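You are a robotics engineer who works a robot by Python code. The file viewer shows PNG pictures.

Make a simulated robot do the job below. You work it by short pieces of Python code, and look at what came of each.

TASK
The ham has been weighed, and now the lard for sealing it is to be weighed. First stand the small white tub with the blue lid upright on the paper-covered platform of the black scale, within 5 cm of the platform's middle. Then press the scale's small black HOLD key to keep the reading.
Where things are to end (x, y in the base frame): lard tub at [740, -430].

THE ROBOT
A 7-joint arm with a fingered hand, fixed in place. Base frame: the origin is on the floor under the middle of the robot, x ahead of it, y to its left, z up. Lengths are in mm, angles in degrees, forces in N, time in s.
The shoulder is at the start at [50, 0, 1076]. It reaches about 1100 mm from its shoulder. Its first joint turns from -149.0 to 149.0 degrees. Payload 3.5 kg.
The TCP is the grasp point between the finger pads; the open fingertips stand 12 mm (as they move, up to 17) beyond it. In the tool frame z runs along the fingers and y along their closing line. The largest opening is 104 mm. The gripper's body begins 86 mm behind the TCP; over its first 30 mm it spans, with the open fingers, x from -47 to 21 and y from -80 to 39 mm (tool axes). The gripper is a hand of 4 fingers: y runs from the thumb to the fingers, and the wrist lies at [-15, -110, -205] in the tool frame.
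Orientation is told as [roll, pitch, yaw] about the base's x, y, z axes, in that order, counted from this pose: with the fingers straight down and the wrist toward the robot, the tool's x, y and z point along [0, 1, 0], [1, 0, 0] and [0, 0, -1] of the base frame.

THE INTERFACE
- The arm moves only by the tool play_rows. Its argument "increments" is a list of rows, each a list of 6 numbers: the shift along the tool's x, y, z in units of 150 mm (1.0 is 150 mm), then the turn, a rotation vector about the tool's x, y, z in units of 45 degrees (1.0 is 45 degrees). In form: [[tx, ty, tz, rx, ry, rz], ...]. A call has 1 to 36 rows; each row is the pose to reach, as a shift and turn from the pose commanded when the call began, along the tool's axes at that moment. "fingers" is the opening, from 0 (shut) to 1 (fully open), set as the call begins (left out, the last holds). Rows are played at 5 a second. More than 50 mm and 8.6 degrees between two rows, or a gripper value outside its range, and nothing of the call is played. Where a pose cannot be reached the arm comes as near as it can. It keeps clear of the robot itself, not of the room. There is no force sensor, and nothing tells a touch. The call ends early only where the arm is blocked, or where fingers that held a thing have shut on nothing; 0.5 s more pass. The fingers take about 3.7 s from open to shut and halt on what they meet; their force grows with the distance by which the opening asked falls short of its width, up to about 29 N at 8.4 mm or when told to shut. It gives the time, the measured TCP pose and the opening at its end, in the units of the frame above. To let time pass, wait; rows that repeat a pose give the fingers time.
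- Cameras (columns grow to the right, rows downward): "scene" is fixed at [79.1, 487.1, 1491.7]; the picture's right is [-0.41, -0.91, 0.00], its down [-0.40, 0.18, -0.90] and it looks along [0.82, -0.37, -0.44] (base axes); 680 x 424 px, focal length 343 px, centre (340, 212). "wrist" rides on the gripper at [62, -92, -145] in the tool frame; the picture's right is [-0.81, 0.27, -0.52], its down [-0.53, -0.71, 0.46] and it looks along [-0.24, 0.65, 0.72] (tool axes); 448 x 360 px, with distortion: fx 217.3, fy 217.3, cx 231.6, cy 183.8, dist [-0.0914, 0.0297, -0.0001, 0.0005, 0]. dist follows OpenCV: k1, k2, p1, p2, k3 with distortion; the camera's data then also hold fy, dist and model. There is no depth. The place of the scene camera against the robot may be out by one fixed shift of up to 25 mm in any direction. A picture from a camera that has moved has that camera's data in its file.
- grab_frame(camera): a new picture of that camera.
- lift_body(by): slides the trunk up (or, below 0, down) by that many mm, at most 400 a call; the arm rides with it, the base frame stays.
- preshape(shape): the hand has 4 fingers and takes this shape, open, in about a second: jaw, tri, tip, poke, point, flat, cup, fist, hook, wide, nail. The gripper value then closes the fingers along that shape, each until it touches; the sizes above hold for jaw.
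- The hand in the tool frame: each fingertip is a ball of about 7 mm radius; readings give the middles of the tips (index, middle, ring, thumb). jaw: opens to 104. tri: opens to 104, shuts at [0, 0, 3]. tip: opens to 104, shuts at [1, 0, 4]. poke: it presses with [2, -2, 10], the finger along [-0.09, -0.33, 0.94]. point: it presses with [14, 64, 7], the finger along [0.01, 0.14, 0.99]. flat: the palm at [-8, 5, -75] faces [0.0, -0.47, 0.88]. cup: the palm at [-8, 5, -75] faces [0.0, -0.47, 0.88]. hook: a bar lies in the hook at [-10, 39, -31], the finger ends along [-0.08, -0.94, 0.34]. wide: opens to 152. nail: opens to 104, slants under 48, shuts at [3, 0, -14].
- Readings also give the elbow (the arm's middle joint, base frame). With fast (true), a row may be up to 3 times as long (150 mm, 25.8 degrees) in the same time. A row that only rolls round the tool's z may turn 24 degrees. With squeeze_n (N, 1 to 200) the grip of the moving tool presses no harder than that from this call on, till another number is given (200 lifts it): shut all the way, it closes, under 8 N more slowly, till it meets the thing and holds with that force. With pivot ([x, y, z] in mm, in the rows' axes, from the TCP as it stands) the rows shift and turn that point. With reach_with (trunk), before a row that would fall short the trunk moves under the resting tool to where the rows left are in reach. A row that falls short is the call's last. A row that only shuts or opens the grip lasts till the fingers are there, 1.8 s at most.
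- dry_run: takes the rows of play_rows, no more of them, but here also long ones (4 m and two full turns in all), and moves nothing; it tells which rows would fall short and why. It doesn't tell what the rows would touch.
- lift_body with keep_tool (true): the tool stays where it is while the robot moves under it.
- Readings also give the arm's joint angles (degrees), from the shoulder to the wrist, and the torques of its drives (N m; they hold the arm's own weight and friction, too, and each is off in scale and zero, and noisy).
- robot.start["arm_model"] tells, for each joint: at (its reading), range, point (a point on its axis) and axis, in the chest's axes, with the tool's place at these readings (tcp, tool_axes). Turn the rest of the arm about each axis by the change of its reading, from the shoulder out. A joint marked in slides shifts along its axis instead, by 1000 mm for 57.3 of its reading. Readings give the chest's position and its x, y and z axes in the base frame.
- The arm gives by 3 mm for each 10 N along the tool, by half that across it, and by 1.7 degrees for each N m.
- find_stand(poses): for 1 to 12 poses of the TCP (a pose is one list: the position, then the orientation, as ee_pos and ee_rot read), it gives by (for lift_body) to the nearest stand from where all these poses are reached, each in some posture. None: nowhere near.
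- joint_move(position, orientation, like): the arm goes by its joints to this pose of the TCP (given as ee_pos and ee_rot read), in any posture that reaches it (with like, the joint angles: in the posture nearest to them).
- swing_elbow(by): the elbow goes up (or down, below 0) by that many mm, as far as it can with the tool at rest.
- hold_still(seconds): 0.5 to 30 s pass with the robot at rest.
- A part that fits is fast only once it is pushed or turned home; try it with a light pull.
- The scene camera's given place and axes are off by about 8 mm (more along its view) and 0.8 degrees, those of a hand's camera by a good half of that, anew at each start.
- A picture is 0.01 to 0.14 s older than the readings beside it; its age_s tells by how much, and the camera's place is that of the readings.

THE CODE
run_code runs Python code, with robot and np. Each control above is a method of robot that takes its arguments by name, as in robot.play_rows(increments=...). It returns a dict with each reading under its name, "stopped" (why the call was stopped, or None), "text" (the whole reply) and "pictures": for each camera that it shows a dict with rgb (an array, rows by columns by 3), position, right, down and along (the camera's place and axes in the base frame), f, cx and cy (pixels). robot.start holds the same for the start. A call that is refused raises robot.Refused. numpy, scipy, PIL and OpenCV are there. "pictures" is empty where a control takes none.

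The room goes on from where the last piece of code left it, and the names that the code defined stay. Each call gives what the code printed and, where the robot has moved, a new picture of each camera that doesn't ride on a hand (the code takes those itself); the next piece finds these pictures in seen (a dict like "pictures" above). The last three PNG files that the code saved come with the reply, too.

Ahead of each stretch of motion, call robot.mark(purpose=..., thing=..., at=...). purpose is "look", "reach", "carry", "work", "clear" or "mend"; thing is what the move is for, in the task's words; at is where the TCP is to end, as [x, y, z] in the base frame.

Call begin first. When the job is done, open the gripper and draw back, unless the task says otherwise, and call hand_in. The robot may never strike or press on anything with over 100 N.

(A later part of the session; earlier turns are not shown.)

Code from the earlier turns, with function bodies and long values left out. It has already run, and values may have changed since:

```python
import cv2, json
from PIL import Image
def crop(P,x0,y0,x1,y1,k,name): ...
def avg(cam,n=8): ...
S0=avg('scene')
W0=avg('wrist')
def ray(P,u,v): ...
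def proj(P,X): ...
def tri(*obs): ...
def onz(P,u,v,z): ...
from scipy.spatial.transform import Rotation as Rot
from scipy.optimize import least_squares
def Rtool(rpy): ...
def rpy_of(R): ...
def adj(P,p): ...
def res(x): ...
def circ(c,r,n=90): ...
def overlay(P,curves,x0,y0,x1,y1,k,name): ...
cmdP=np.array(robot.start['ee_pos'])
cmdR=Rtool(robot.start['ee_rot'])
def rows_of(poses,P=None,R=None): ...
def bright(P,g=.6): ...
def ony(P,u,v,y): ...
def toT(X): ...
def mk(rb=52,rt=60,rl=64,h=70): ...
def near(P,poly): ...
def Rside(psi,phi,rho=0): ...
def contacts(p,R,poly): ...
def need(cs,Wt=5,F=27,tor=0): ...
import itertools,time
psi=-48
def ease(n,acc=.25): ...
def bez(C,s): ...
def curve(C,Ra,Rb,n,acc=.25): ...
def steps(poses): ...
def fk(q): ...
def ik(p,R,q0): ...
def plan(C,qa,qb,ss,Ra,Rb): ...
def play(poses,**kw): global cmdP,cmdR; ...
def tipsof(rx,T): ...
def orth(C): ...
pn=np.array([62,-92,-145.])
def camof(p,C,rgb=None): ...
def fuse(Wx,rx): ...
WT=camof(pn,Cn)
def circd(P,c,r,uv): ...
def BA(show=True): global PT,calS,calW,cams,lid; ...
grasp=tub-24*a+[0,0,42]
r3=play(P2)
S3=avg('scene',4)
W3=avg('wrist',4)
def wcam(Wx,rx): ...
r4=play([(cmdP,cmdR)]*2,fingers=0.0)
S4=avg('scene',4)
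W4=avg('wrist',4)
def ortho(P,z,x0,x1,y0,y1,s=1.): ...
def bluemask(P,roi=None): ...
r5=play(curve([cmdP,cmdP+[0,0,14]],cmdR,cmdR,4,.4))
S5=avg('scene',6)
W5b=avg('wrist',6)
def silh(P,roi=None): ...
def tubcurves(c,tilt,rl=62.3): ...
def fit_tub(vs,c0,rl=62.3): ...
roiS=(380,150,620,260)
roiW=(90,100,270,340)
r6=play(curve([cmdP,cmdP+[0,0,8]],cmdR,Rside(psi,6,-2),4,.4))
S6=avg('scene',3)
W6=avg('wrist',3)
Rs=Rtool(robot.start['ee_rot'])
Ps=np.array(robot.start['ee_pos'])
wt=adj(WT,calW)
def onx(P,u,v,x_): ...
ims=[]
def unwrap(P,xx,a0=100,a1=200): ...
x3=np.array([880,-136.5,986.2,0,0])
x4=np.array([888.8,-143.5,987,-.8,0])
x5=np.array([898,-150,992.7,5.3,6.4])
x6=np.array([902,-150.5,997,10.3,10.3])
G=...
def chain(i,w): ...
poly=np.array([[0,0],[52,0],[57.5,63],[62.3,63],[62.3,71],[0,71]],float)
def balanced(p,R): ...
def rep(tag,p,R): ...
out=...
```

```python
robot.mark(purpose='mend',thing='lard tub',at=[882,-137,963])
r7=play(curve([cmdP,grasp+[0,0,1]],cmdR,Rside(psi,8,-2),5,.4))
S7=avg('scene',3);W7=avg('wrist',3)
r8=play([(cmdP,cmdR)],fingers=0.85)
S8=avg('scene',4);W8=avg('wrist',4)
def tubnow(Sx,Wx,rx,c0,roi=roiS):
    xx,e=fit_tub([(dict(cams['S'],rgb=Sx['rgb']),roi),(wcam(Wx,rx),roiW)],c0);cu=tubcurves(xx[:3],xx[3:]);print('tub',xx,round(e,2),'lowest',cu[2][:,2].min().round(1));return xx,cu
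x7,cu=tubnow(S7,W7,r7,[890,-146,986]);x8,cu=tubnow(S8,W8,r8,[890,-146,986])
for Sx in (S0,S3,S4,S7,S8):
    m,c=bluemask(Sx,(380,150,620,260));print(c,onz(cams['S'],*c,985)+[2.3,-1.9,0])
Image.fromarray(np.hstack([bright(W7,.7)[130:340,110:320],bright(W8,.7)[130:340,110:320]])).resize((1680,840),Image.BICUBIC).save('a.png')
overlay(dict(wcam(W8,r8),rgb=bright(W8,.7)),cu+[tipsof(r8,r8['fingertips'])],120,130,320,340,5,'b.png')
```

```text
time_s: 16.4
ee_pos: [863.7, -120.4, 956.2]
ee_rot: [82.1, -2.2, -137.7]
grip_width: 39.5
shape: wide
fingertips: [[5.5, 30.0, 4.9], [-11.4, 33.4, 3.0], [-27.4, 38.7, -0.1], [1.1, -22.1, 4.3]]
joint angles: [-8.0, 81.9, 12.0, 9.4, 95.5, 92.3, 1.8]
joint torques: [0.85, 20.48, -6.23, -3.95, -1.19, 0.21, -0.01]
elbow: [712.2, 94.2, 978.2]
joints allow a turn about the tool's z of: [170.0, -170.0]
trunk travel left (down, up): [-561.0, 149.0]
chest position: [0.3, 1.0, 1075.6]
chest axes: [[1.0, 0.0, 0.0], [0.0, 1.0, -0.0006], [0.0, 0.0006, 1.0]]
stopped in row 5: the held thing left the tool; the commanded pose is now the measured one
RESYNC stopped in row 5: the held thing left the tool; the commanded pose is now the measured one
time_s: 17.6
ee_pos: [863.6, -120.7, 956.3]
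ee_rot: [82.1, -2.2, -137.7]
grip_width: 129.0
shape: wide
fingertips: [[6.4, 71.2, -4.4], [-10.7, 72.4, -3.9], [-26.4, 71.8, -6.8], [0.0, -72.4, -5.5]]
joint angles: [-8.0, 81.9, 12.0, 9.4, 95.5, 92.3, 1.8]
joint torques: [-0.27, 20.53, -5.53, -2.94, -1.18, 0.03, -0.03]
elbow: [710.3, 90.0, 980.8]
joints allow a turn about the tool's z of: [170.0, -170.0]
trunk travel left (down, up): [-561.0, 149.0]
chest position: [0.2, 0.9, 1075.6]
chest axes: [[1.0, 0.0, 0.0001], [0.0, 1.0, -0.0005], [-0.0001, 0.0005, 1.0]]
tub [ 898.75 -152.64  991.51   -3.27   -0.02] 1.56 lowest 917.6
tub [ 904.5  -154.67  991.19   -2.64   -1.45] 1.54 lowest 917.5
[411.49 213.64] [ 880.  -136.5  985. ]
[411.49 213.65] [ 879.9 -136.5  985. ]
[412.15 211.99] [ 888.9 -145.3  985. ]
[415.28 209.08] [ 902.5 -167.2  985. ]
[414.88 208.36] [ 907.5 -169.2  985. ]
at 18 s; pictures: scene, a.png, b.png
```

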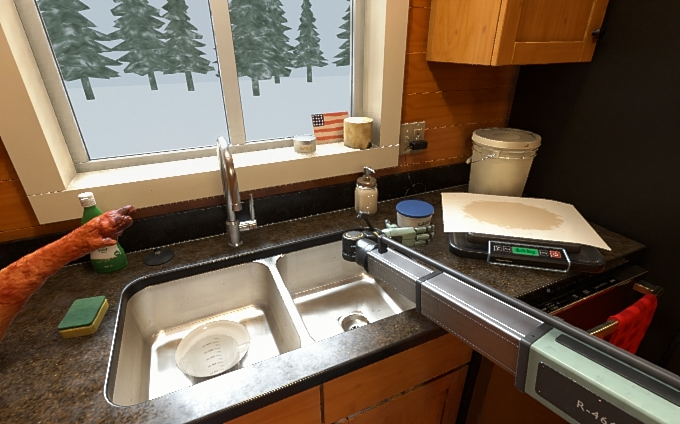

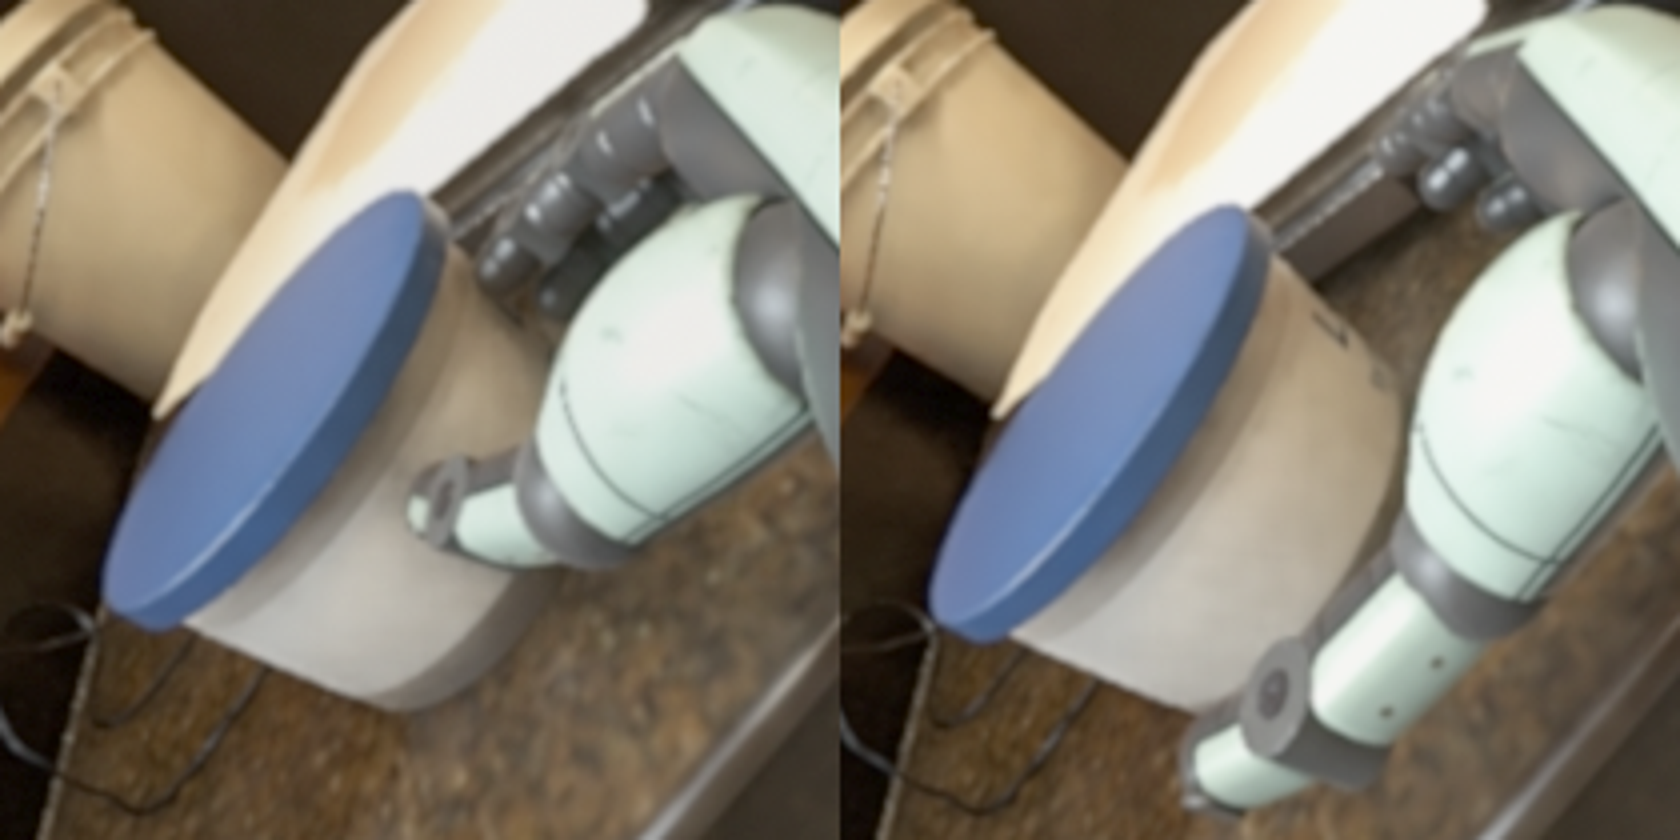

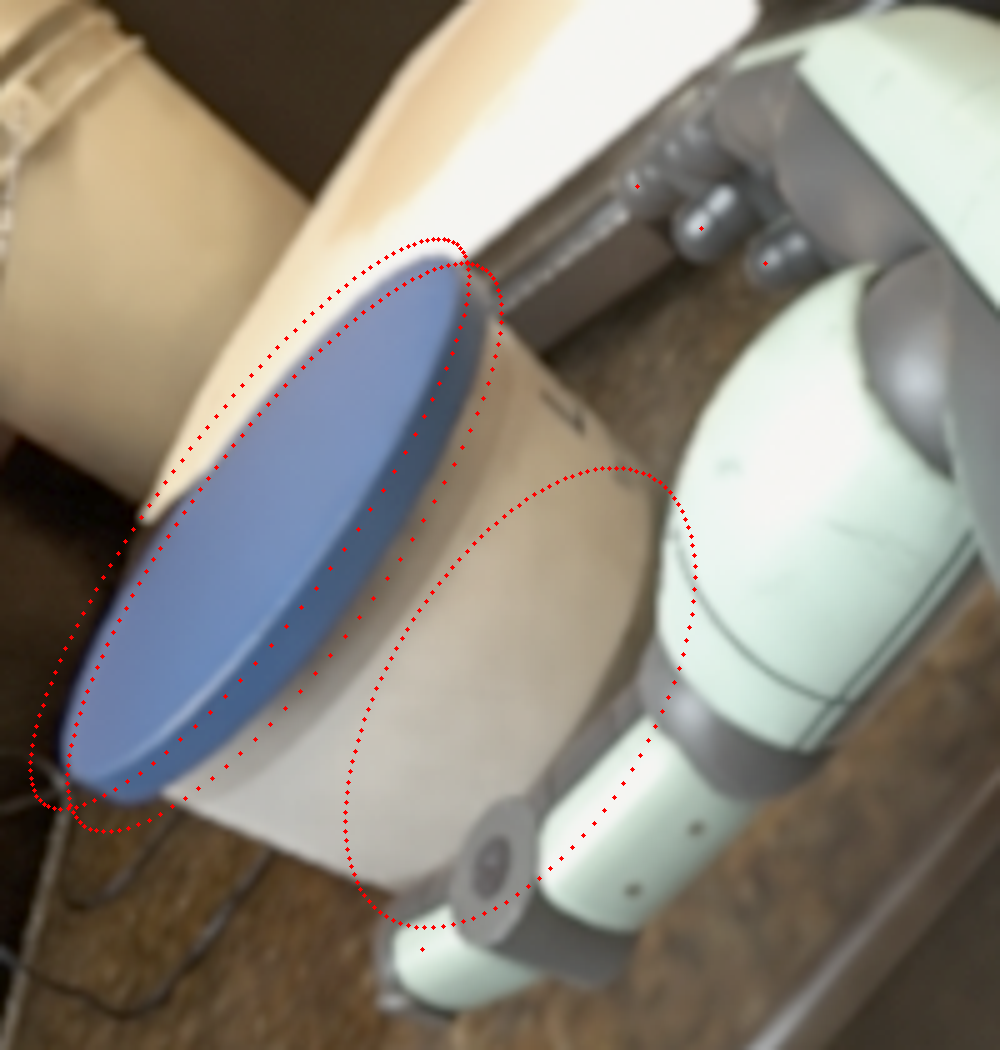

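```python
import mujoco as mj
XS=[[12,9,7,6],[-11]*4,[-35,-31,-29,-28],[0]*4]
LEN={i:np.mean([np.linalg.norm(np.diff(np.array(g),axis=0),axis=1) for g in G[i][:2]],0) for i in range(4)}
def angs(yz):
    d=np.diff(np.array(yz,float),axis=0);s=np.arctan2(d[:,0],d[:,1]);return np.r_[s[0],np.diff(s)]
SH={0:[[25,-79],[26,-33.5],[16,-10],[7,4]],1:[[29,-77],[42,-30],[24,-6],[7,4]],2:[[24,-80],[28,-35],[18,-12],[8,0]],3:[[-23,-92],[-27,-47],[-20,-16],[-8,3]]}
QT={i:np.array([angs(SH[i]),angs(G[i][2]),angs(G[i][1]),angs(G[i][0])]) for i in range(4)}
def qof(i,w): return np.array([np.interp(w,[0,76,104,152],QT[i][:,k]) for k in range(3)])
def build(p,R,mu,mul=None,tor=.002,imp=10,noslip=0,lip=True,mass=.53):
    mul=mu if mul is None else mul
    q=Rot.from_matrix(R).as_quat()[[3,0,1,2]];f=lambda v:' '.join('%.5f'%x for x in v);fs='';act=''
    for i in range(4):
        rad=[15,9.5,8] if i==3 else [8,7,6.5];pos=np.r_[XS[i][0],G[i][0][0]]/1e3
        for k in range(3):
            e=np.array([XS[i][k+1]-XS[i][k],0,LEN[i][k]])/1e3
            kp=([110,70,40] if i==3 else [45,25,12])[k]
            fs+=f'<body pos="{f(pos)}"><joint name="j{i}{k}" axis="-1 0 0" armature="{kp*2e-5}" damping="{kp*.02}"/><geom name="g{i}{k}" type="capsule" fromto="0 0 0 {f(e)}" size="{rad[k]/1e3}" mass=".015" priority="1" condim="4" friction="{mu if k==2 else mul} {tor} 0" contype="2" conaffinity="0" solref=".008 1"/>';pos=e
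            act+=f'<position joint="j{i}{k}" kp="{kp}"/>'
        fs+='</body>'*3
    V=np.vstack([circ([0,0,0],52,97)[:-1],circ([0,0,63],57.5,97)[:-1]])/1e3
    xml=f'''<mujoco><compiler angle="radian"/><option timestep=".002" integrator="implicitfast" cone="elliptic" impratio="{imp}" noslip_iterations="{noslip}"/><asset><mesh name="m" vertex="{f(V.ravel())}"/></asset><worldbody>
    <body mocap="true"><geom type="box" size=".3 .3 .02" pos="0 0 -.02" contype="1" conaffinity="0" friction=".4"/></body>
    <body pos="{f(np.array(p)/1e3)}" quat="{f(q)}">{fs}</body>
    <body name="t"><freejoint/><inertial pos="0 0 .035" mass="{mass}" diaginertia=".0006 .0006 .0008"/><geom type="mesh" mesh="m" contype="0" conaffinity="3" friction=".4"/>
    <geom type="cylinder" size="{.0623 if lip else .0578} .004" pos="0 0 .067" contype="0" conaffinity="3" friction=".4"/></body></worldbody><actuator>{act}</actuator></mujoco>'''
    return mj.MjModel.from_xml_string(xml)
def simgrasp(p,R,mu,F=29,share=(.46,.34,.2),T=4.,drop=.1,w0=140,trace=False,**kw):
    m=build(p,R,mu,**kw);d=mj.MjData(m);w=np.full(4,float(w0));Ft=np.r_[share,1]*F
    d.qpos[:12]=d.ctrl[:]=np.concatenate([qof(i,w0) for i in range(4)]);c6=np.zeros(6);log=[]
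    def state():
        Rt=Rot.from_quat(d.qpos[[16,17,18,15]]).as_matrix();c=d.qpos[12:15]*1e3+Rt[:,2]*35
        return np.r_[c[0]-p[0],c[1]-p[1],c[2]-35,np.degrees(np.arcsin(Rt[:2,2]))].round(0)
    for n in range(int((2+T)/.02)):
        t=n*.02;fy=np.zeros(4)
        for j in range(d.ncon):
            c=d.contact[j];g=min(c.geom1,c.geom2)
            if 1<=g<=12: mj.mj_contactForce(m,d,j,c6);fy[(g-1)//3]+=abs((c.frame.reshape(3,3).T@c6[:3])@R[:,1])
        w=np.maximum(0,w-41*.02*np.clip((1-fy/Ft)*2,0,1));d.ctrl[:]=np.concatenate([qof(i,w[i]) for i in range(4)])
        if n==100:s0=state()
        for k in range(10):
            d.mocap_pos[0,2]=-min(drop,max(0,t+k*.002-2)*.04);mj.mj_step(m,d)
        if trace and n%20==0:print(round(t,1),state(),w.round(),fy.round())
        s=state()
        if s[0]>52 or s[2]<-45: return 'lost@%.1f'%t
    return '%s>%s'%(s0[[0]].astype(int),state()[[0,2,3,4]].astype(int))
t0=time.time()
for kw in (dict(noslip=5),dict(imp=10),dict(imp=3)):
    print(kw,[(mu,simgrasp([-23,0,40.5],Rside(0,10,-2),mu,T=2.5,drop=.022,**kw)) for mu in(.5,.6,.7,.8,1.)])
print(time.time()-t0)
```

```text
{'noslip': 5} [(0.5, 'lost@3.5'), (0.6, '[24]>[25 -2  4  0]'), (0.7, '[24]>[24  0  0  0]'), (0.8, '[24]>[24  0  0  0]'), (1.0, '[24]>[24  0  0  0]')]
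{'imp': 10} [(0.5, 'lost@3.0'), (0.6, '[25]>[29 -8 18  0]'), (0.7, '[25]>[27 -4 10  0]'), (0.8, '[25]>[27 -3  7  0]'), (1.0, '[25]>[27 -2  5  0]')]
{'imp': 3} [(0.5, 'lost@2.8'), (0.6, 'lost@4.2'), (0.7, '[27]>[38 -9 17 -1]'), (0.8, '[27]>[36 -9 17 -1]'), (1.0, '[27]>[35 -8 17 -1]')]
2.6292691230773926
at 18 s; pictures: none, as the robot has not moved
```

```python
import os
print(os.cpu_count())
MOD=[dict(mu=.55,noslip=5),dict(mu=.8,imp=3),dict(mu=.7,mul=.3,noslip=5),dict(mu=.7,noslip=5,F=10),dict(mu=.46,noslip=5)]
def trial(phi,rho,d,h):
    R=Rside(0,phi,rho);c,p=balanced([-d,0,h],R) if abs(rho)<90 and h<60 else (None,[-d,0,h])
    return [simgrasp(p,R,T=3.5,w0=150,**k) for k in MOD]
t0=time.time()
for c in [(3,0,20,47),(3,0,14,47),(3,0,7,47),(3,0,0,47),(3,-5,7,47),(3,-5,0,47),(10,-4,5,46),(10,-6,12,54),(20,-4,10,50),(0,-10,12,62),(0,-14,12,58),(0,180,14,50),(0,180,5,50),(8,180,14,50),(8,180,5,48),(15,180,10,44),(15,180,10,30)]:
    print(c,trial(*c))
    if time.time()-t0>45:break
```

```text
2
(3, 0, 20, 47) ['[21]>[21 -2  6  0]', 'lost@4.8', '[23]>[23 -1  1  0]', 'lost@3.8', 'lost@3.7']
(3, 0, 14, 47) ['[16]>[16  0  0  0]', '[17]>[22 -8 22 -1]', '[22]>[23  0  1  0]', '[14]>[14 -8 17  0]', 'lost@3.8']
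(3, 0, 7, 47) ['[11]>[12 -6 14  1]', '[12]>[19 -7 18 -1]', '[23]>[23  0  0  0]', '[10]>[ 10 -11  22   2]', 'lost@3.8']
(3, 0, 0, 47) ['[9]>[10 -7 17  1]', '[11]>[18 -7 18 -1]', '[23]>[23  0  1  0]', '[9]>[  9 -11  22   2]', 'lost@3.8']
(3, -5, 7, 47) ['[16]>[17  2  1  2]', '[10]>[16 -8 19  3]', '[27]>[27  1  1  1]', '[7]>[ 7 -9 21  3]', 'lost@3.8']
(3, -5, 0, 47) ['[16]>[16  2  2  2]', '[8]>[14 -8 18  4]', '[28]>[29  1  2  1]', '[3]>[  7 -27  43   0]', 'lost@3.8']
(10, -4, 5, 46) ['[20]>[21 -2 12  2]', '[12]>[ 16 -13  29   2]', '[31]>[31  0  2  0]', '[8]>[  8 -19  37   7]', 'lost@2.0']
(10, -6, 12, 54) ['[19]>[19  0  0  0]', '[17]>[ 21 -10  21   1]', '[29]>[28  0  0  0]', 'lost@3.8', 'lost@1.9']
(20, -4, 10, 50) ['lost@3.7', '[18]>[ 23 -10  22  -1]', 'lost@3.7', 'lost@3.7', 'lost@1.9']
(0, -10, 12, 62) ['[14]>[16 -5  4 -4]', '[15]>[20 -8  5 -2]', '[17]>[17 -3  1 -2]', '[13]>[13  0  0  0]', '[16]>[ 20 -10   9  -4]']
(0, -14, 12, 58) ['[14]>[18 -4  1 -1]', '[15]>[23 -8  3  0]', '[16]>[18  0 -3 -1]', '[12]>[13 -1  1  0]', '[16]>[ 45 -18  10  -5]']
(0, 180, 14, 50) ['[15]>[15  0  0  0]', '[17]>[27  1 -1 -4]', '[17]>[17  0  0  0]', '[14]>[13 -2  5 -1]', '[17]>[17  1  0 -1]']
(0, 180, 5, 50) ['[6]>[7 0 0 0]', '[10]>[19  1 -1 -3]', '[17]>[17  0  0  0]', '[6]>[ 5 -3  6  0]', '[7]>[7 0 0 0]']
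(8, 180, 14, 50) ['[15]>[15 -1  2  0]', '[17]>[24 -6 12 -1]', '[18]>[20 -1  1  0]', '[14]>[ 10 -10  19  -1]', '[18]>[18 -1  3  0]']
(8, 180, 5, 48) ['[10]>[10  0  1  0]', '[12]>[21  1 -3 -1]', '[18]>[18  0  0  0]', '[10]>[10  0  0  0]', '[10]>[10  0  0  0]']
(15, 180, 10, 44) ['[14]>[14 -5  9  0]', '[16]>[23 -6  9  0]', '[19]>[19  0  0  0]', '[14]>[12 -5  9  0]', '[18]>[18 -3  7  0]']
(15, 180, 10, 30) ['[17]>[18  0  0  0]', '[15]>[ 23 -13  27  -3]', 'lost@2.1', 'lost@3.8', 'lost@3.8']
at 18 s; pictures: none, as the robot has not moved
```

```python
MOD=[dict(mu=.55,noslip=5),dict(mu=.8,imp=2),dict(mu=.7,mul=.3,noslip=5),dict(mu=.7,noslip=5,F=10),dict(mu=.46,noslip=5),dict(mu=.55,noslip=5,lip=False)]
def trial(phi,rho,d,h,y=0,mods=None):
    R=Rside(0,phi,rho);return ' | '.join(simgrasp([-d,y,h],R,T=3.5,w0=140,**k).split('>')[-1].ljust(17) for k in (mods or MOD))
t0=time.time()
for phi,rho in [(0,-8),(0,-12),(5,-8),(5,-12),(5,-16),(10,-12)]:
    for h in (54,57,60,63,66):
        print((phi,rho,h),trial(phi,rho,10,h))
    if time.time()-t0>50:break
```

```text
(0, -8, 54) [15  0  1  0]     | [ 20 -14  29   2] | [25  0  1  0]     | [ 11 -15  26   4] | lost@3.6          | [13 -4  9  1]    
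(0, -8, 57) [12  0  0  0]     | [ 19 -15  29   2] | [24  0  0  0]     | [ 9 -3  7  0]     | lost@3.8          | [11 -7 15  1]    
(0, -8, 60) [12  0 -1  0]     | [24 -5 10  2]     | [20  0  0  0]     | [10  0  0  0]     | [18 -3  3  2]     | [11  0  0  0]    
(0, -8, 63) [15 -5  4 -5]     | [22 -9  8 -6]     | [20 -3  2 -3]     | [11  0  1 -1]     | [ 20 -10   8  -6] | [13 -7  7 -5]    
(0, -8, 66) [17 -2  4 -5]     | [24 -7  9 -7]     | [26  0  1 -2]     | [12 -9 11 -4]     | [23 -8 11 -7]     | [12 -5  6 -3]    
(0, -12, 54) [12  0  0  0]     | [ 22 -13  21   3] | [25  0  0  0]     | [10 -1  1  0]     | [16 -1  1  0]     | [11  0  0  0]    
(0, -12, 57) [11  0  0  0]     | [27 -9  3 -1]     | [17  0  0  0]     | [10  0  0  0]     | [22 -4 -2 -1]     | [12  0  0  0]    
(0, -12, 60) [15 -5  3 -4]     | [ 24 -12   8  -2] | [17 -2  0 -2]     | [11  0  0  0]     | [ 20 -12   8  -2] | [16 -4  2 -3]    
(0, -12, 63) [12 -3  3 -2]     | [21 -9  8 -3]     | [16 -2  3 -2]     | [11  0  0  0]     | [17 -8  8 -3]     | [ 13 -10  11  -7]
(0, -12, 66) [12 -5  8 -2]     | [22 -6  8 -3]     | [17 -1  4 -1]     | [11 -7  9 -1]     | [15 -6  8 -2]     | [11 -9 13 -6]    
(5, -8, 54) [14 -5 11  1]     | [ 19 -17  35   2] | [27  0  0  0]     | [  9 -15  27   4] | lost@3.6          | [13 -4  8  1]    
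(5, -8, 57) [13  0  0  0]     | [26 -8 11  1]     | [24  0  0  0]     | [10 -3  6  0]     | [17  0  0  0]     | [11  0  0  0]    
(5, -8, 60) [14  0 -1 -1]     | [26 -2  2  1]     | [21 -1  0  0]     | [12  0  0  0]     | [18  0 -1 -1]     | [13 -8  9 -5]    
(5, -8, 63) [15 -5  9 -5]     | [ 21 -12  14  -7] | [21  1  1 -1]     | [14 -5  7 -3]     | [ 24 -14  15  -7] | [ 11 -10  14  -6]
(5, -8, 66) [17 -6 12 -8]     | [23 -9 13 -7]     | [25 -3  7 -3]     | lost@3.7          | lost@3.2          | [10 -6 11 -2]    
(5, -12, 54) [12  0  0  0]     | [27 -6  3  3]     | [18  0  0  0]     | [10 -1  1  0]     | [16  0  0  0]     | [11  0  0  0]    
(5, -12, 57) [11  0  0  0]     | [ 23 -14  10  -1] | [16 -1  0  0]     | [11  0  0  0]     | [ 28 -20  15  -4] | [14 -7  6 -4]    
(5, -12, 60) [ 12 -10  11  -5] | [ 19 -14  14  -3] | [15 -4  5 -2]     | [10 -1  3  0]     | [ 17 -14  13  -2] | [12 -7  9 -3]    
(5, -12, 63) [11 -8 12 -3]     | [ 20 -12  14  -3] | [15 -2  6 -1]     | [ 10 -10  13  -2] | [ 15 -10  13  -2] | [ 11 -11  16  -6]
(5, -12, 66) [12 -5 12 -4]     | [21 -9 13 -3]     | [21  0  2 -1]     | [11 -6 13 -3]     | [16 -8 13 -3]     | [ 9 -7 13 -1]    
(5, -16, 54) [14 -5  3 -2]     | [ 24 -14   9   1] | [15 -2  0 -1]     | [11  0  0  0]     | lost@4.2          | [14 -4  2 -3]    
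(5, -16, 57) [11 -1  2 -1]     | [ 20 -17  14   1] | [14 -1  2 -1]     | [11 -1  1  0]     | [ 20 -17  15   1] | [13 -4  5 -2]    
(5, -16, 60) [10 -2  5  0]     | [ 18 -14  14   1] | [13 -3  5  0]     | [10 -2  5  0]     | [ 16 -13  13   1] | [11 -4  7 -1]    
(5, -16, 63) [10 -6 11 -1]     | [ 20 -11  14   1] | [13 -5 10 -2]     | [ 11 -11  14   2] | [14 -9 13  2]     | [ 10 -10  16  -4]
(5, -16, 66) [11 -5 10  1]     | [20 -8 14  1]     | [13 -3  7 -1]     | [ 9 -7 14  2]     | [12 -6 12  1]     | [ 9 -8 17 -3]    
(10, -12, 54) [12  0 -1 -1]     | [24 -7  5  2]     | [17 -1  0  0]     | [11  0 -1 -1]     | [17 -1 -1  0]     | [11  0  0  0]    
(10, -12, 57) [12  0  0  0]     | [ 22 -17  16  -1] | [16 -1  0  0]     | [ 13 -14  15  -1] | [ 34 -26  20  -6] | [11 -9 12 -4]    
(10, -12, 60) [11 -8 13 -3]     | [ 19 -17  18  -3] | [15 -4  9 -2]     | [  9 -13  18  -3] | [ 19 -18  20  -3] | [10 -9 14 -3]    
(10, -12, 63) [12 -4 12 -2]     | [ 19 -14  19  -3] | [21 -1  2 -1]     | [11 -6 14 -2]     | [ 36 -20  19  -6] | [  8 -12  21  -6]
(10, -12, 66) [14 -3 13 -3]     | [ 21 -11  18  -3] | [26 -4 11  0]     | [ 9 -9 18 -2]     | lost@3.7          | [ 7 -7 17  0]
at 18 s; pictures: none, as the robot has not moved
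```

```python
t0=time.time()
for phi,rho in [(8,180),(12,180),(12,175),(12,185),(16,180)]:
    for h in (40,44,48,52):
        R=Rside(0,phi,rho)
        print((phi,rho,h),'cam',round(h+(R@pn)[2]),trial(phi,rho,6,h))
    if time.time()-t0>50:break
```

```text
(8, 180, 40) cam -1 [7 0 0 0]         | [ 18 -15  28  -2] | [20 -2  4  0]     | [ 4 -8 18 -1]     | [8 0 0 0]         | [7 0 0 0]        
(8, 180, 44) cam 3 [7 0 0 0]         | [22 -5  5 -1]     | [18  0  0  0]     | [7 0 0 0]         | [8 0 0 0]         | [8 0 0 0]        
(8, 180, 48) cam 7 [10  0  1  0]     | [27  0 -1 -2]     | [18  0  0  0]     | [10  0  0  0]     | [10  0  0  0]     | [8 0 0 0]        
(8, 180, 52) cam 11 [15 -2  6  0]     | [ 29 -15  22   1] | [21  0  0  0]     | [ 9 -9 21  0]     | lost@3.8          | [8 0 0 0]        
(12, 180, 40) cam 10 [7 0 0 0]         | [ 19 -14  27  -1] | [19 -1  3  0]     | [ 6 -3  6  0]     | [8 0 0 0]         | [7 0 0 0]        
(12, 180, 44) cam 14 [12  0  0  0]     | [26 -6  7 -1]     | [18  0  0  0]     | [ 9 -2  5  1]     | [18 -3  6  0]     | [8 0 0 0]        
(12, 180, 48) cam 18 [15  0  0  0]     | [ 22 -16  37  -2] | [18  0  0  0]     | [15  0  0  0]     | [19 -2  3 -1]     | [8 0 0 0]        
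(12, 180, 52) cam 22 [22  1  1  1]     | lost@4.4          | [26  0  0  0]     | [15 -7 22  2]     | lost@3.7          | [9 0 0 0]        
(12, 175, 40) cam 18 [16 -3  6  0]     | lost@5.1          | [29  0  0  0]     | [  6 -18  38  -1] | lost@3.8          | [9 0 0 0]        
(12, 175, 44) cam 22 lost@3.8          | lost@3.8          | [26 -1  3  0]     | lost@3.8          | lost@3.7          | [9 0 0 0]        
(12, 175, 48) cam 26 lost@3.7          | lost@3.7          | [28  0  0  0]     | lost@3.8          | lost@3.7          | [9 0 0 0]        
(12, 175, 52) cam 30 [28 -2  7  1]     | lost@3.7          | [28  0  2  1]     | [21 -1  1  0]     | lost@3.6          | [ 7 -4  9  0]    
(12, 185, 40) cam 2 [6 0 0 0]         | [21 -5  4 -2]     | [17  0  0  0]     | [6 0 0 0]         | [7 0 0 0]         | [7 0 0 0]        
(12, 185, 44) cam 6 [ 5 -7 16 -1]     | [ 21 -13  18  -3] | [17  0  0  0]     | [  5 -20  23  -2] | [8 0 1 0]         | [8 0 0 0]        
(12, 185, 48) cam 10 lost@3.8          | [ 23 -13  22  -2] | [17 -2  6  0]     | [  5 -16  30  -2] | lost@3.8          | [ 7 -2  5  0]    
(12, 185, 52) cam 14 [13 -4  9 -1]     | [ 28 -18  28  -1] | [17  0  1  0]     | [  6 -13  28  -1] | lost@3.8          | [8 0 0 0]        
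(16, 180, 40) cam 20 [13  0  0  0]     | [ 14 -23  56   0] | [20  0  0  0]     | [ 6 -9 22  0]     | lost@3.8          | [8 0 0 0]        
(16, 180, 44) cam 24 [21  0  0  0]     | lost@3.8          | [19  0  0  0]     | [15 -5 10  0]     | [19 -3  6  0]     | [9 0 0 0]        
(16, 180, 48) cam 28 [27  0  0  0]     | lost@3.7          | [25  0  0  0]     | [25 -1  2  0]     | [27  0  0  0]     | [9 0 0 0]        
(16, 180, 52) cam 32 lost@3.7          | lost@4.6          | [30 -1  2  0]     | [21 -8 22  0]     | lost@2.6          | [9 0 1 0]
at 18 s; pictures: none, as the robot has not moved
```

```python
def fit_tub(vs,c0,rl=62.3,free=(0,1,2,3,4),off=None):
    E=[silh(P,roi) for P,roi in vs];free=list(free);base=np.r_[c0,0,0][:5].astype(float)
    def f(v):
        x=base.copy();x[free]+=v;cu=np.vstack(tubcurves(x[:3],x[3:5],rl)[:2]);out=[]
        for (P,_),e in zip(vs,E):
            q=proj(P,cu)+(.5 if 'dist' in P else 0);h=q[cv2.convexHull(q.astype(np.float32),returnPoints=False)[:,0]]
            t=np.roll(h,-1,0)-h;t/=np.linalg.norm(t,axis=1)[:,None]+1e-12;n=np.c_[t[:,1],-t[:,0]]
            if ((h-h.mean(0))*n).sum()<0:n=-n
            d=((e[:,None]-h[None])*n[None]).sum(2).max(1);out.append(d+.5)
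        return np.concatenate(out)
    o=least_squares(f,np.full(len(free),.3),loss='soft_l1',f_scale=.4);x=base.copy();x[free]+=o.x;return x,np.std(o.fun)
for Sx,Wx,rx,c0 in((S3,W3,r3,[880,-136,986.2]),(S4,W4,r4,[889,-145,986.2]),(S8,W8,r8,[907,-169,986.2])):
    vs=[(dict(cams['S'],rgb=Sx['rgb']),roiS),(wcam(Wx,rx),roiW)]
    print(fit_tub(vs,c0,free=(0,1)),fit_tub(vs[1:],c0,free=(0,1)),fit_tub(vs,c0))
x8=fit_tub(vs,c0,free=(0,1))[0]
overlay(dict(wcam(W8,r8),rgb=bright(W8,.7)),tubcurves(x8[:3],[0,0]),120,130,320,340,5,'b.png')
```

```text
(array([ 880.17, -133.33,  986.2 ,    0.  ,    0.  ]), np.float64(0.9555946829945835)) (array([ 879.74, -132.71,  986.2 ,    0.  ,    0.  ]), np.float64(0.9218695392298192)) (array([ 881.38, -136.44,  985.01,   -1.13,    0.47]), np.float64(0.7642599687983045))
(array([ 889.21, -145.29,  986.2 ,    0.  ,    0.  ]), np.float64(0.8170390214126395)) (array([ 888.73, -144.96,  986.2 ,    0.  ,    0.  ]), np.float64(0.9362171163868075)) (array([ 889.21, -145.64,  986.62,   -1.15,    0.47]), np.float64(0.7121435926768999))
(array([ 909.23, -167.87,  986.2 ,    0.  ,    0.  ]), np.float64(0.880500120694936)) (array([ 907.95, -166.7 ,  986.2 ,    0.  ,    0.  ]), np.float64(1.0228503678676764)) (array([ 911.16, -172.23,  985.14,   -1.39,   -0.34]), np.float64(0.8274688742553545))
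at 18 s; pictures: b.png
```

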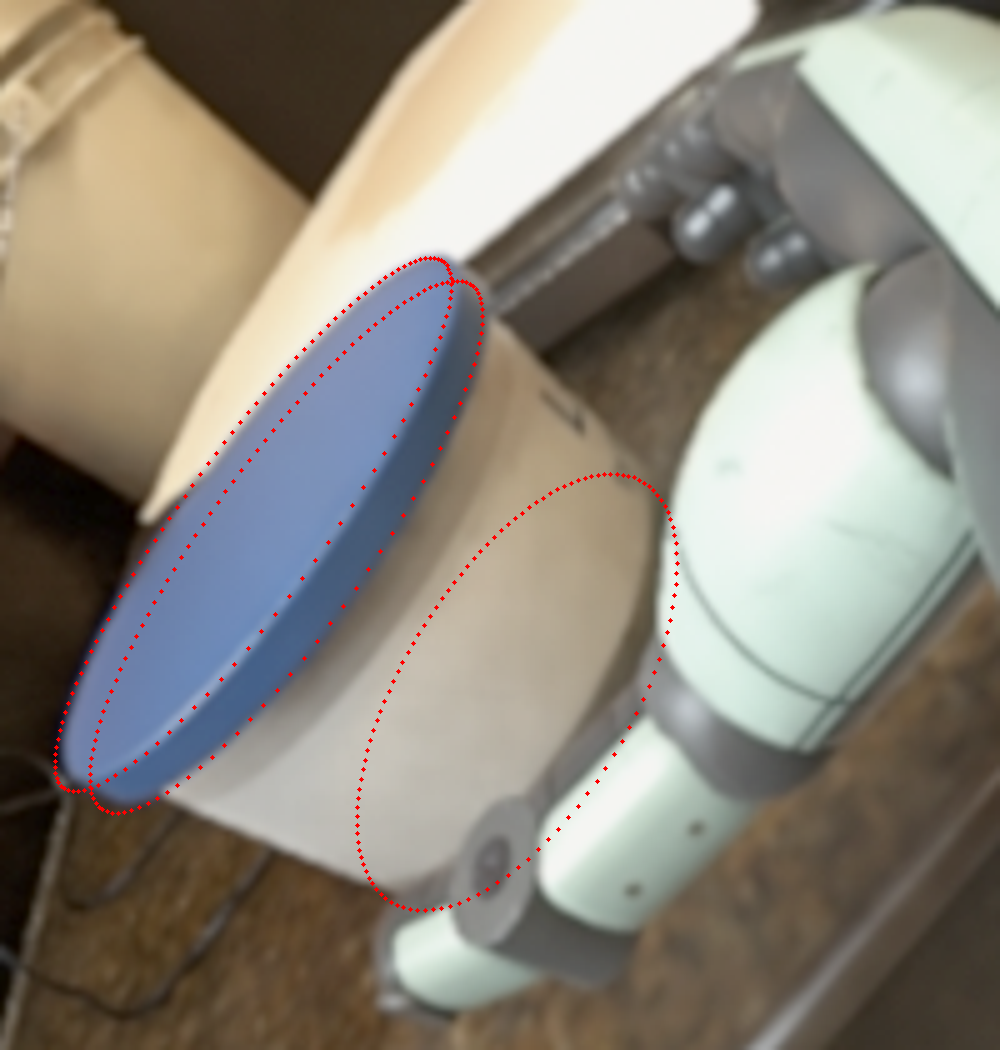

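```python
tub=np.array([908.5,-170.5,915.]);psi=-53;a=np.array([np.cos(np.radians(psi)),np.sin(np.radians(psi)),0])
Rg=Rside(psi,7,-12);grasp=tub-10*a+[0,0,55.5]
P=curve([cmdP,grasp-28*a,grasp],cmdR,Rg,6,.4);print(steps(P),grasp,grasp+Rg@[-15,-110,-205])
robot.mark(purpose='mend',thing='lard tub',at=[round(float(v)) for v in grasp])
r9=play(P,fingers=0.93)
S9=avg('scene',4);W9=avg('wrist',4)
def tubnow(Sx,Wx,rx,c0,roi=roiS):
    xx,e=fit_tub([(dict(cams['S'],rgb=Sx['rgb']),roi),(wcam(Wx,rx),roiW)],c0);cu=tubcurves(xx[:3],xx[3:]);R=Rtool(rx['ee_rot'])
    print('tub',xx,round(e,2),'lowest',cu[2][:,2].min().round(1),'in tool',R.T@(xx[:3]-rx['ee_pos']));return xx,cu
x9,cu=tubnow(S9,W9,r9,[908,-170,986])
overlay(dict(wcam(W9,r9),rgb=bright(W9,.7)),cu+[tipsof(r9,r9['fingertips'])],120,120,320,350,5,'a.png')
overlay(dict(cams['S'],rgb=bright(S9,.7)),[tipsof(r9,r9['fingertips'])],370,190,450,250,14,'b.png')
```

```text
(np.float64(14.094478608562024), np.float64(2.4387679717329442)) [ 902.48 -162.51  970.5 ] [860.72  66.52 958.22]
time_s: 19.2
ee_pos: [902.1, -160.8, 969.9]
ee_rot: [82.7, -11.9, -141.1]
grip_width: 140.6
shape: wide
fingertips: [[5.6, 76.9, -9.8], [-10.1, 78.1, -8.6], [-27.8, 77.4, -11.6], [-0.2, -77.2, -10.0]]
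joint angles: [-4.7, 81.8, 13.3, 10.8, 89.2, 93.7, -5.7]
joint torques: [0.3, 21.87, -5.37, -2.99, -1.21, -0.03, -0.03]
elbow: [763.5, 58.4, 977.5]
joints allow a turn about the tool's z of: [180.0, -150.0]
trunk travel left (down, up): [-561.0, 149.0]
chest position: [0.3, 0.9, 1075.6]
chest axes: [[1.0, 0.0, 0.0], [0.0, 1.0, -0.0004], [0.0, 0.0004, 1.0]]
tub [ 909.81 -170.38  986.34   -0.79    1.5 ] 1.55 lowest 913.8 in tool [17.52  3.41 10.15]
at 19 s; pictures: scene, a.png, b.png
```

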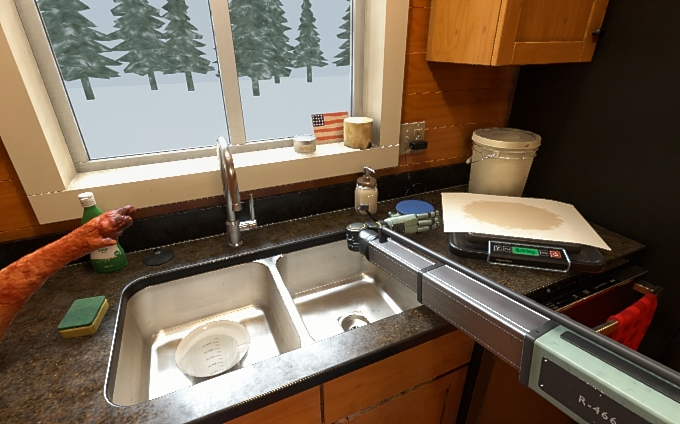

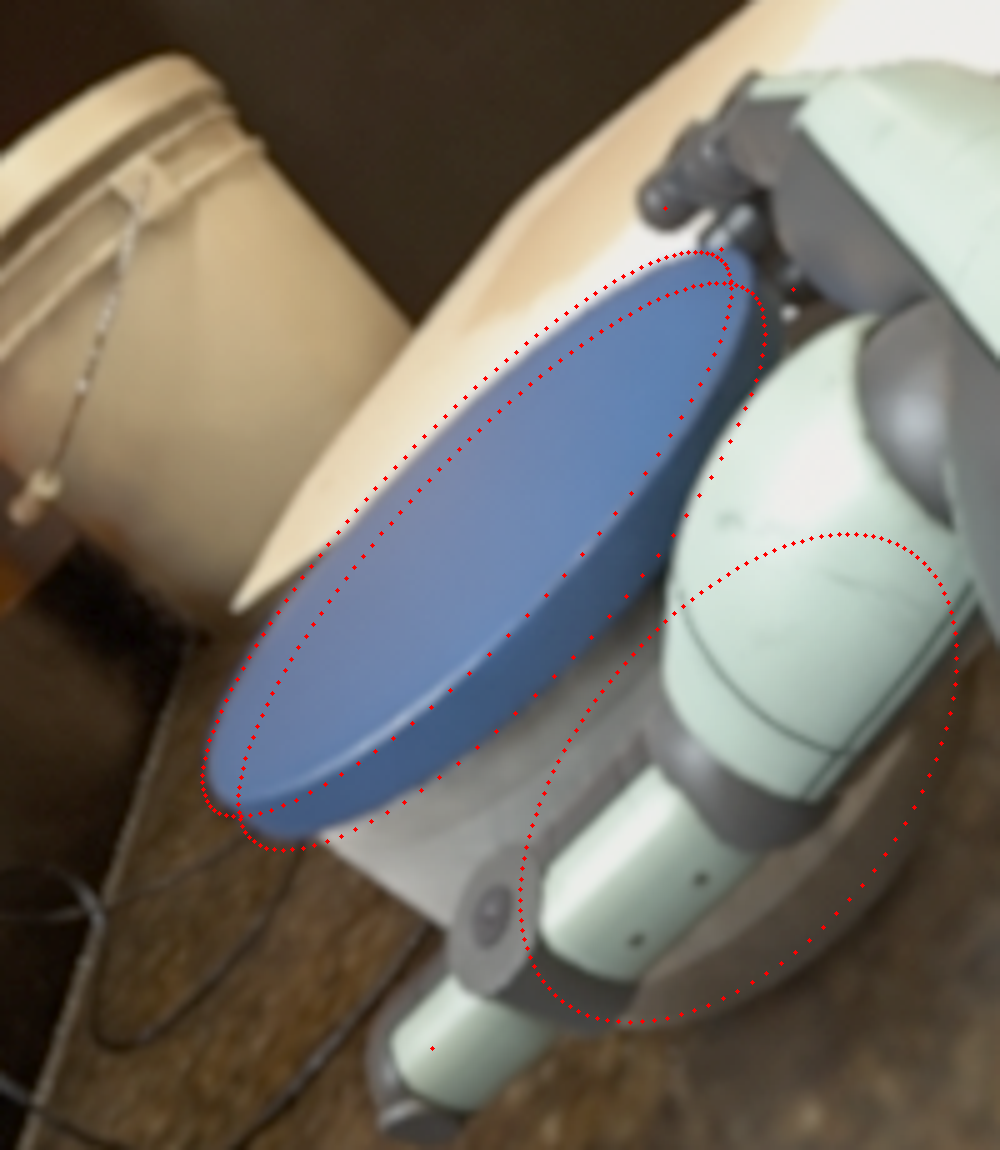

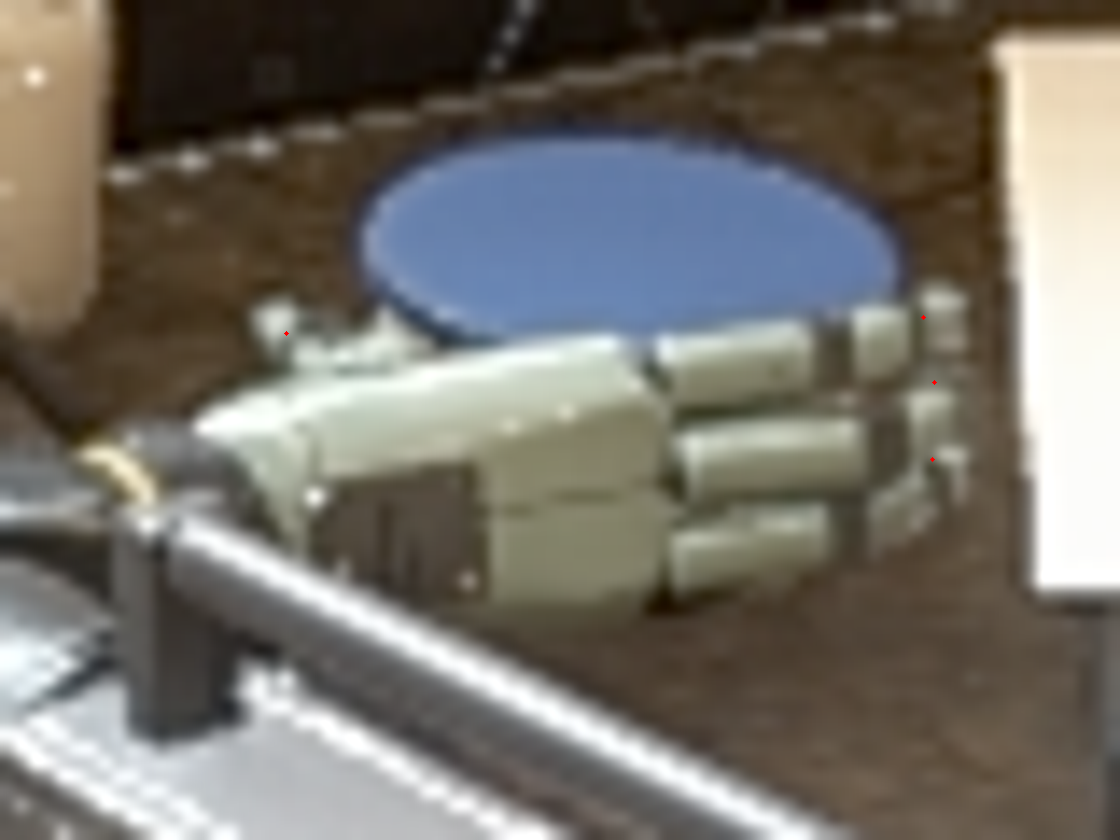

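```python
r10=play([(cmdP,cmdR)],fingers=0.0,squeeze_n=20)
S10=avg('scene',2);W10=avg('wrist',2)
x10,cu=tubnow(S10,W10,r10,[908,-170,986])
def pair(A,B,name,box=(120,120,320,350),k=4):
    x0,y0,x1,y1=box;im=np.hstack([bright(P,.7)[y0:y1,x0:x1] for P in (A,B)]);Image.fromarray(im).resize((im.shape[1]*k,im.shape[0]*k),Image.BICUBIC).save(name)
pair(W9,W10,'a.png');pair(S9,S10,'b.png',(375,185,450,245),11)
```

```text
time_s: 21.7
ee_pos: [902.7, -162.6, 970.5]
ee_rot: [82.8, -12.1, -141.2]
grip_width: 99.5
shape: wide
fingertips: [[9.8, 58.7, 1.7], [-13.7, 60.1, 2.8], [-26.9, 57.1, -0.4], [0.9, -58.3, 0.7]]
joint angles: [-4.8, 81.8, 13.4, 10.8, 88.9, 93.7, -5.9]
joint torques: [2.24, 20.61, -7.07, -4.94, -0.44, 0.3, 0.11]
elbow: [764.4, 60.1, 972.6]
joints allow a turn about the tool's z of: [180.0, -150.0]
trunk travel left (down, up): [-561.0, 149.0]
chest position: [0.3, 1.1, 1075.7]
chest axes: [[1.0, 0.0001, 0.0], [-0.0001, 1.0, -0.0007], [0.0, 0.0007, 1.0]]
tub [ 908.8  -168.19  988.89    0.87    2.48] 2.29 lowest 915.6 in tool [19.13  2.63  5.83]
at 22 s; pictures: scene, a.png, b.png
```

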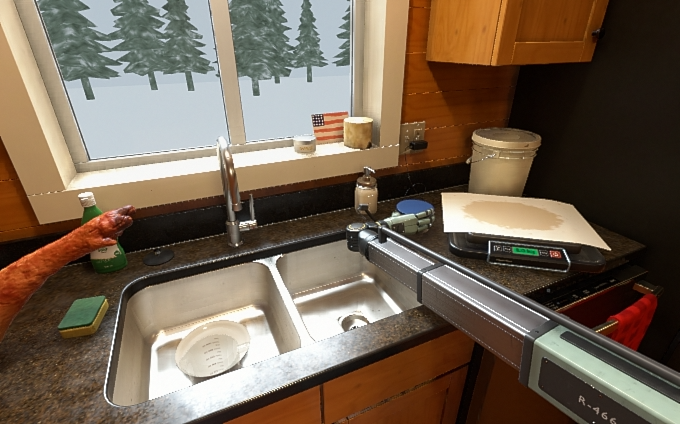

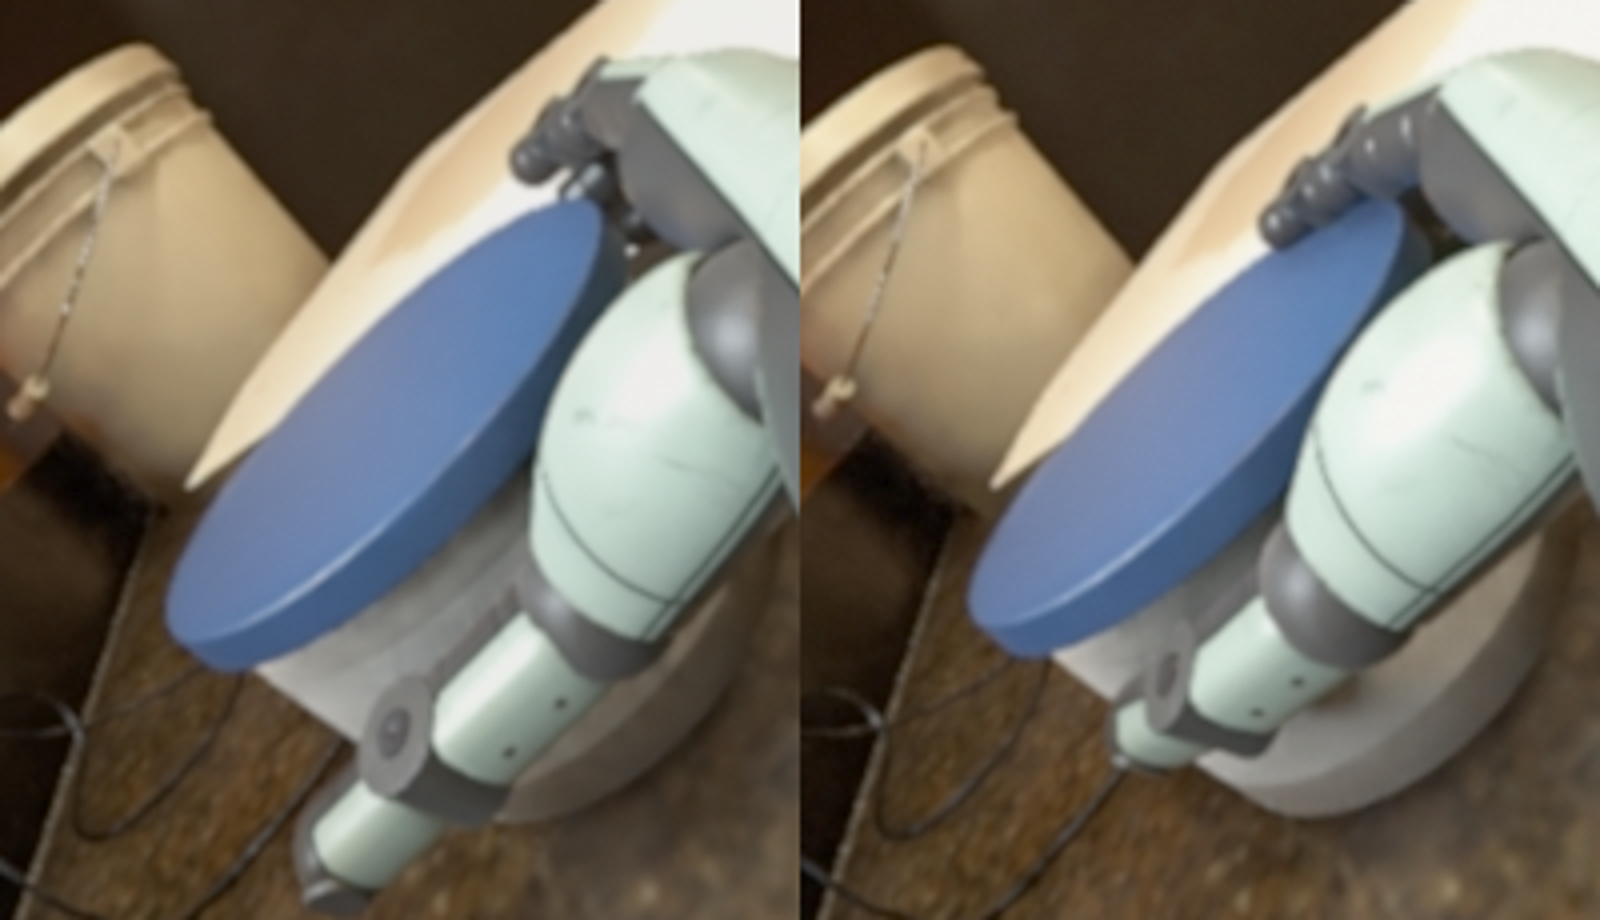

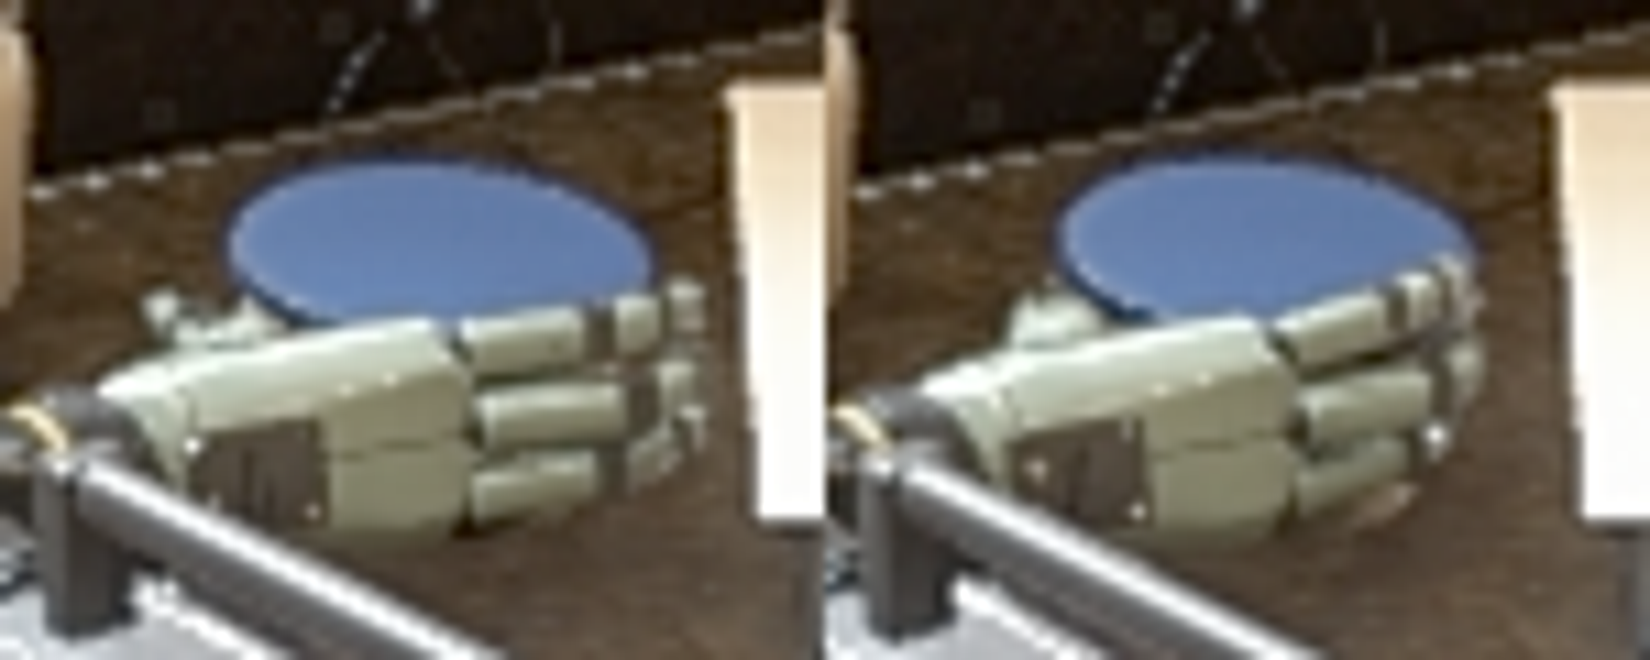

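```python
robot.mark(purpose='carry',thing='lard tub',at=[733,-422,1032])
r11=play(curve([cmdP,cmdP+[0,0,22]],cmdR,cmdR,4,.4))
S11=avg('scene',2);W11=avg('wrist',2)
x11,cu=tubnow(S11,W11,r11,[908,-170,1006])
pair(W10,W11,'a.png');pair(S10,S11,'b.png',(375,185,450,245),11)
```

```text
time_s: 23.9
ee_pos: [902.0, -161.2, 992.5]
ee_rot: [82.8, -11.8, -141.2]
grip_width: 101.2
shape: wide
fingertips: [[7.0, 59.0, 0.7], [-12.7, 60.4, 3.4], [-27.3, 55.0, -0.3], [0.0, -58.9, 1.0]]
joint angles: [-4.8, 83.4, 13.2, 10.7, 89.1, 93.7, -7.3]
joint torques: [-0.62, 26.26, -5.1, -3.12, -2.24, 0.17, 0.16]
elbow: [760.8, 57.2, 993.6]
joints allow a turn about the tool's z of: [180.0, -150.0]
trunk travel left (down, up): [-561.0, 149.0]
chest position: [0.7, 0.8, 1075.6]
chest axes: [[1.0, 0.0, -0.0004], [0.0, 1.0, -0.0004], [0.0004, 0.0004, 1.0]]
tub [ 906.83 -169.28 1008.91    2.52    3.04] 2.31 lowest 934.5 in tool [16.84  4.62  7.27]
at 24 s; pictures: scene, a.png, b.png
```

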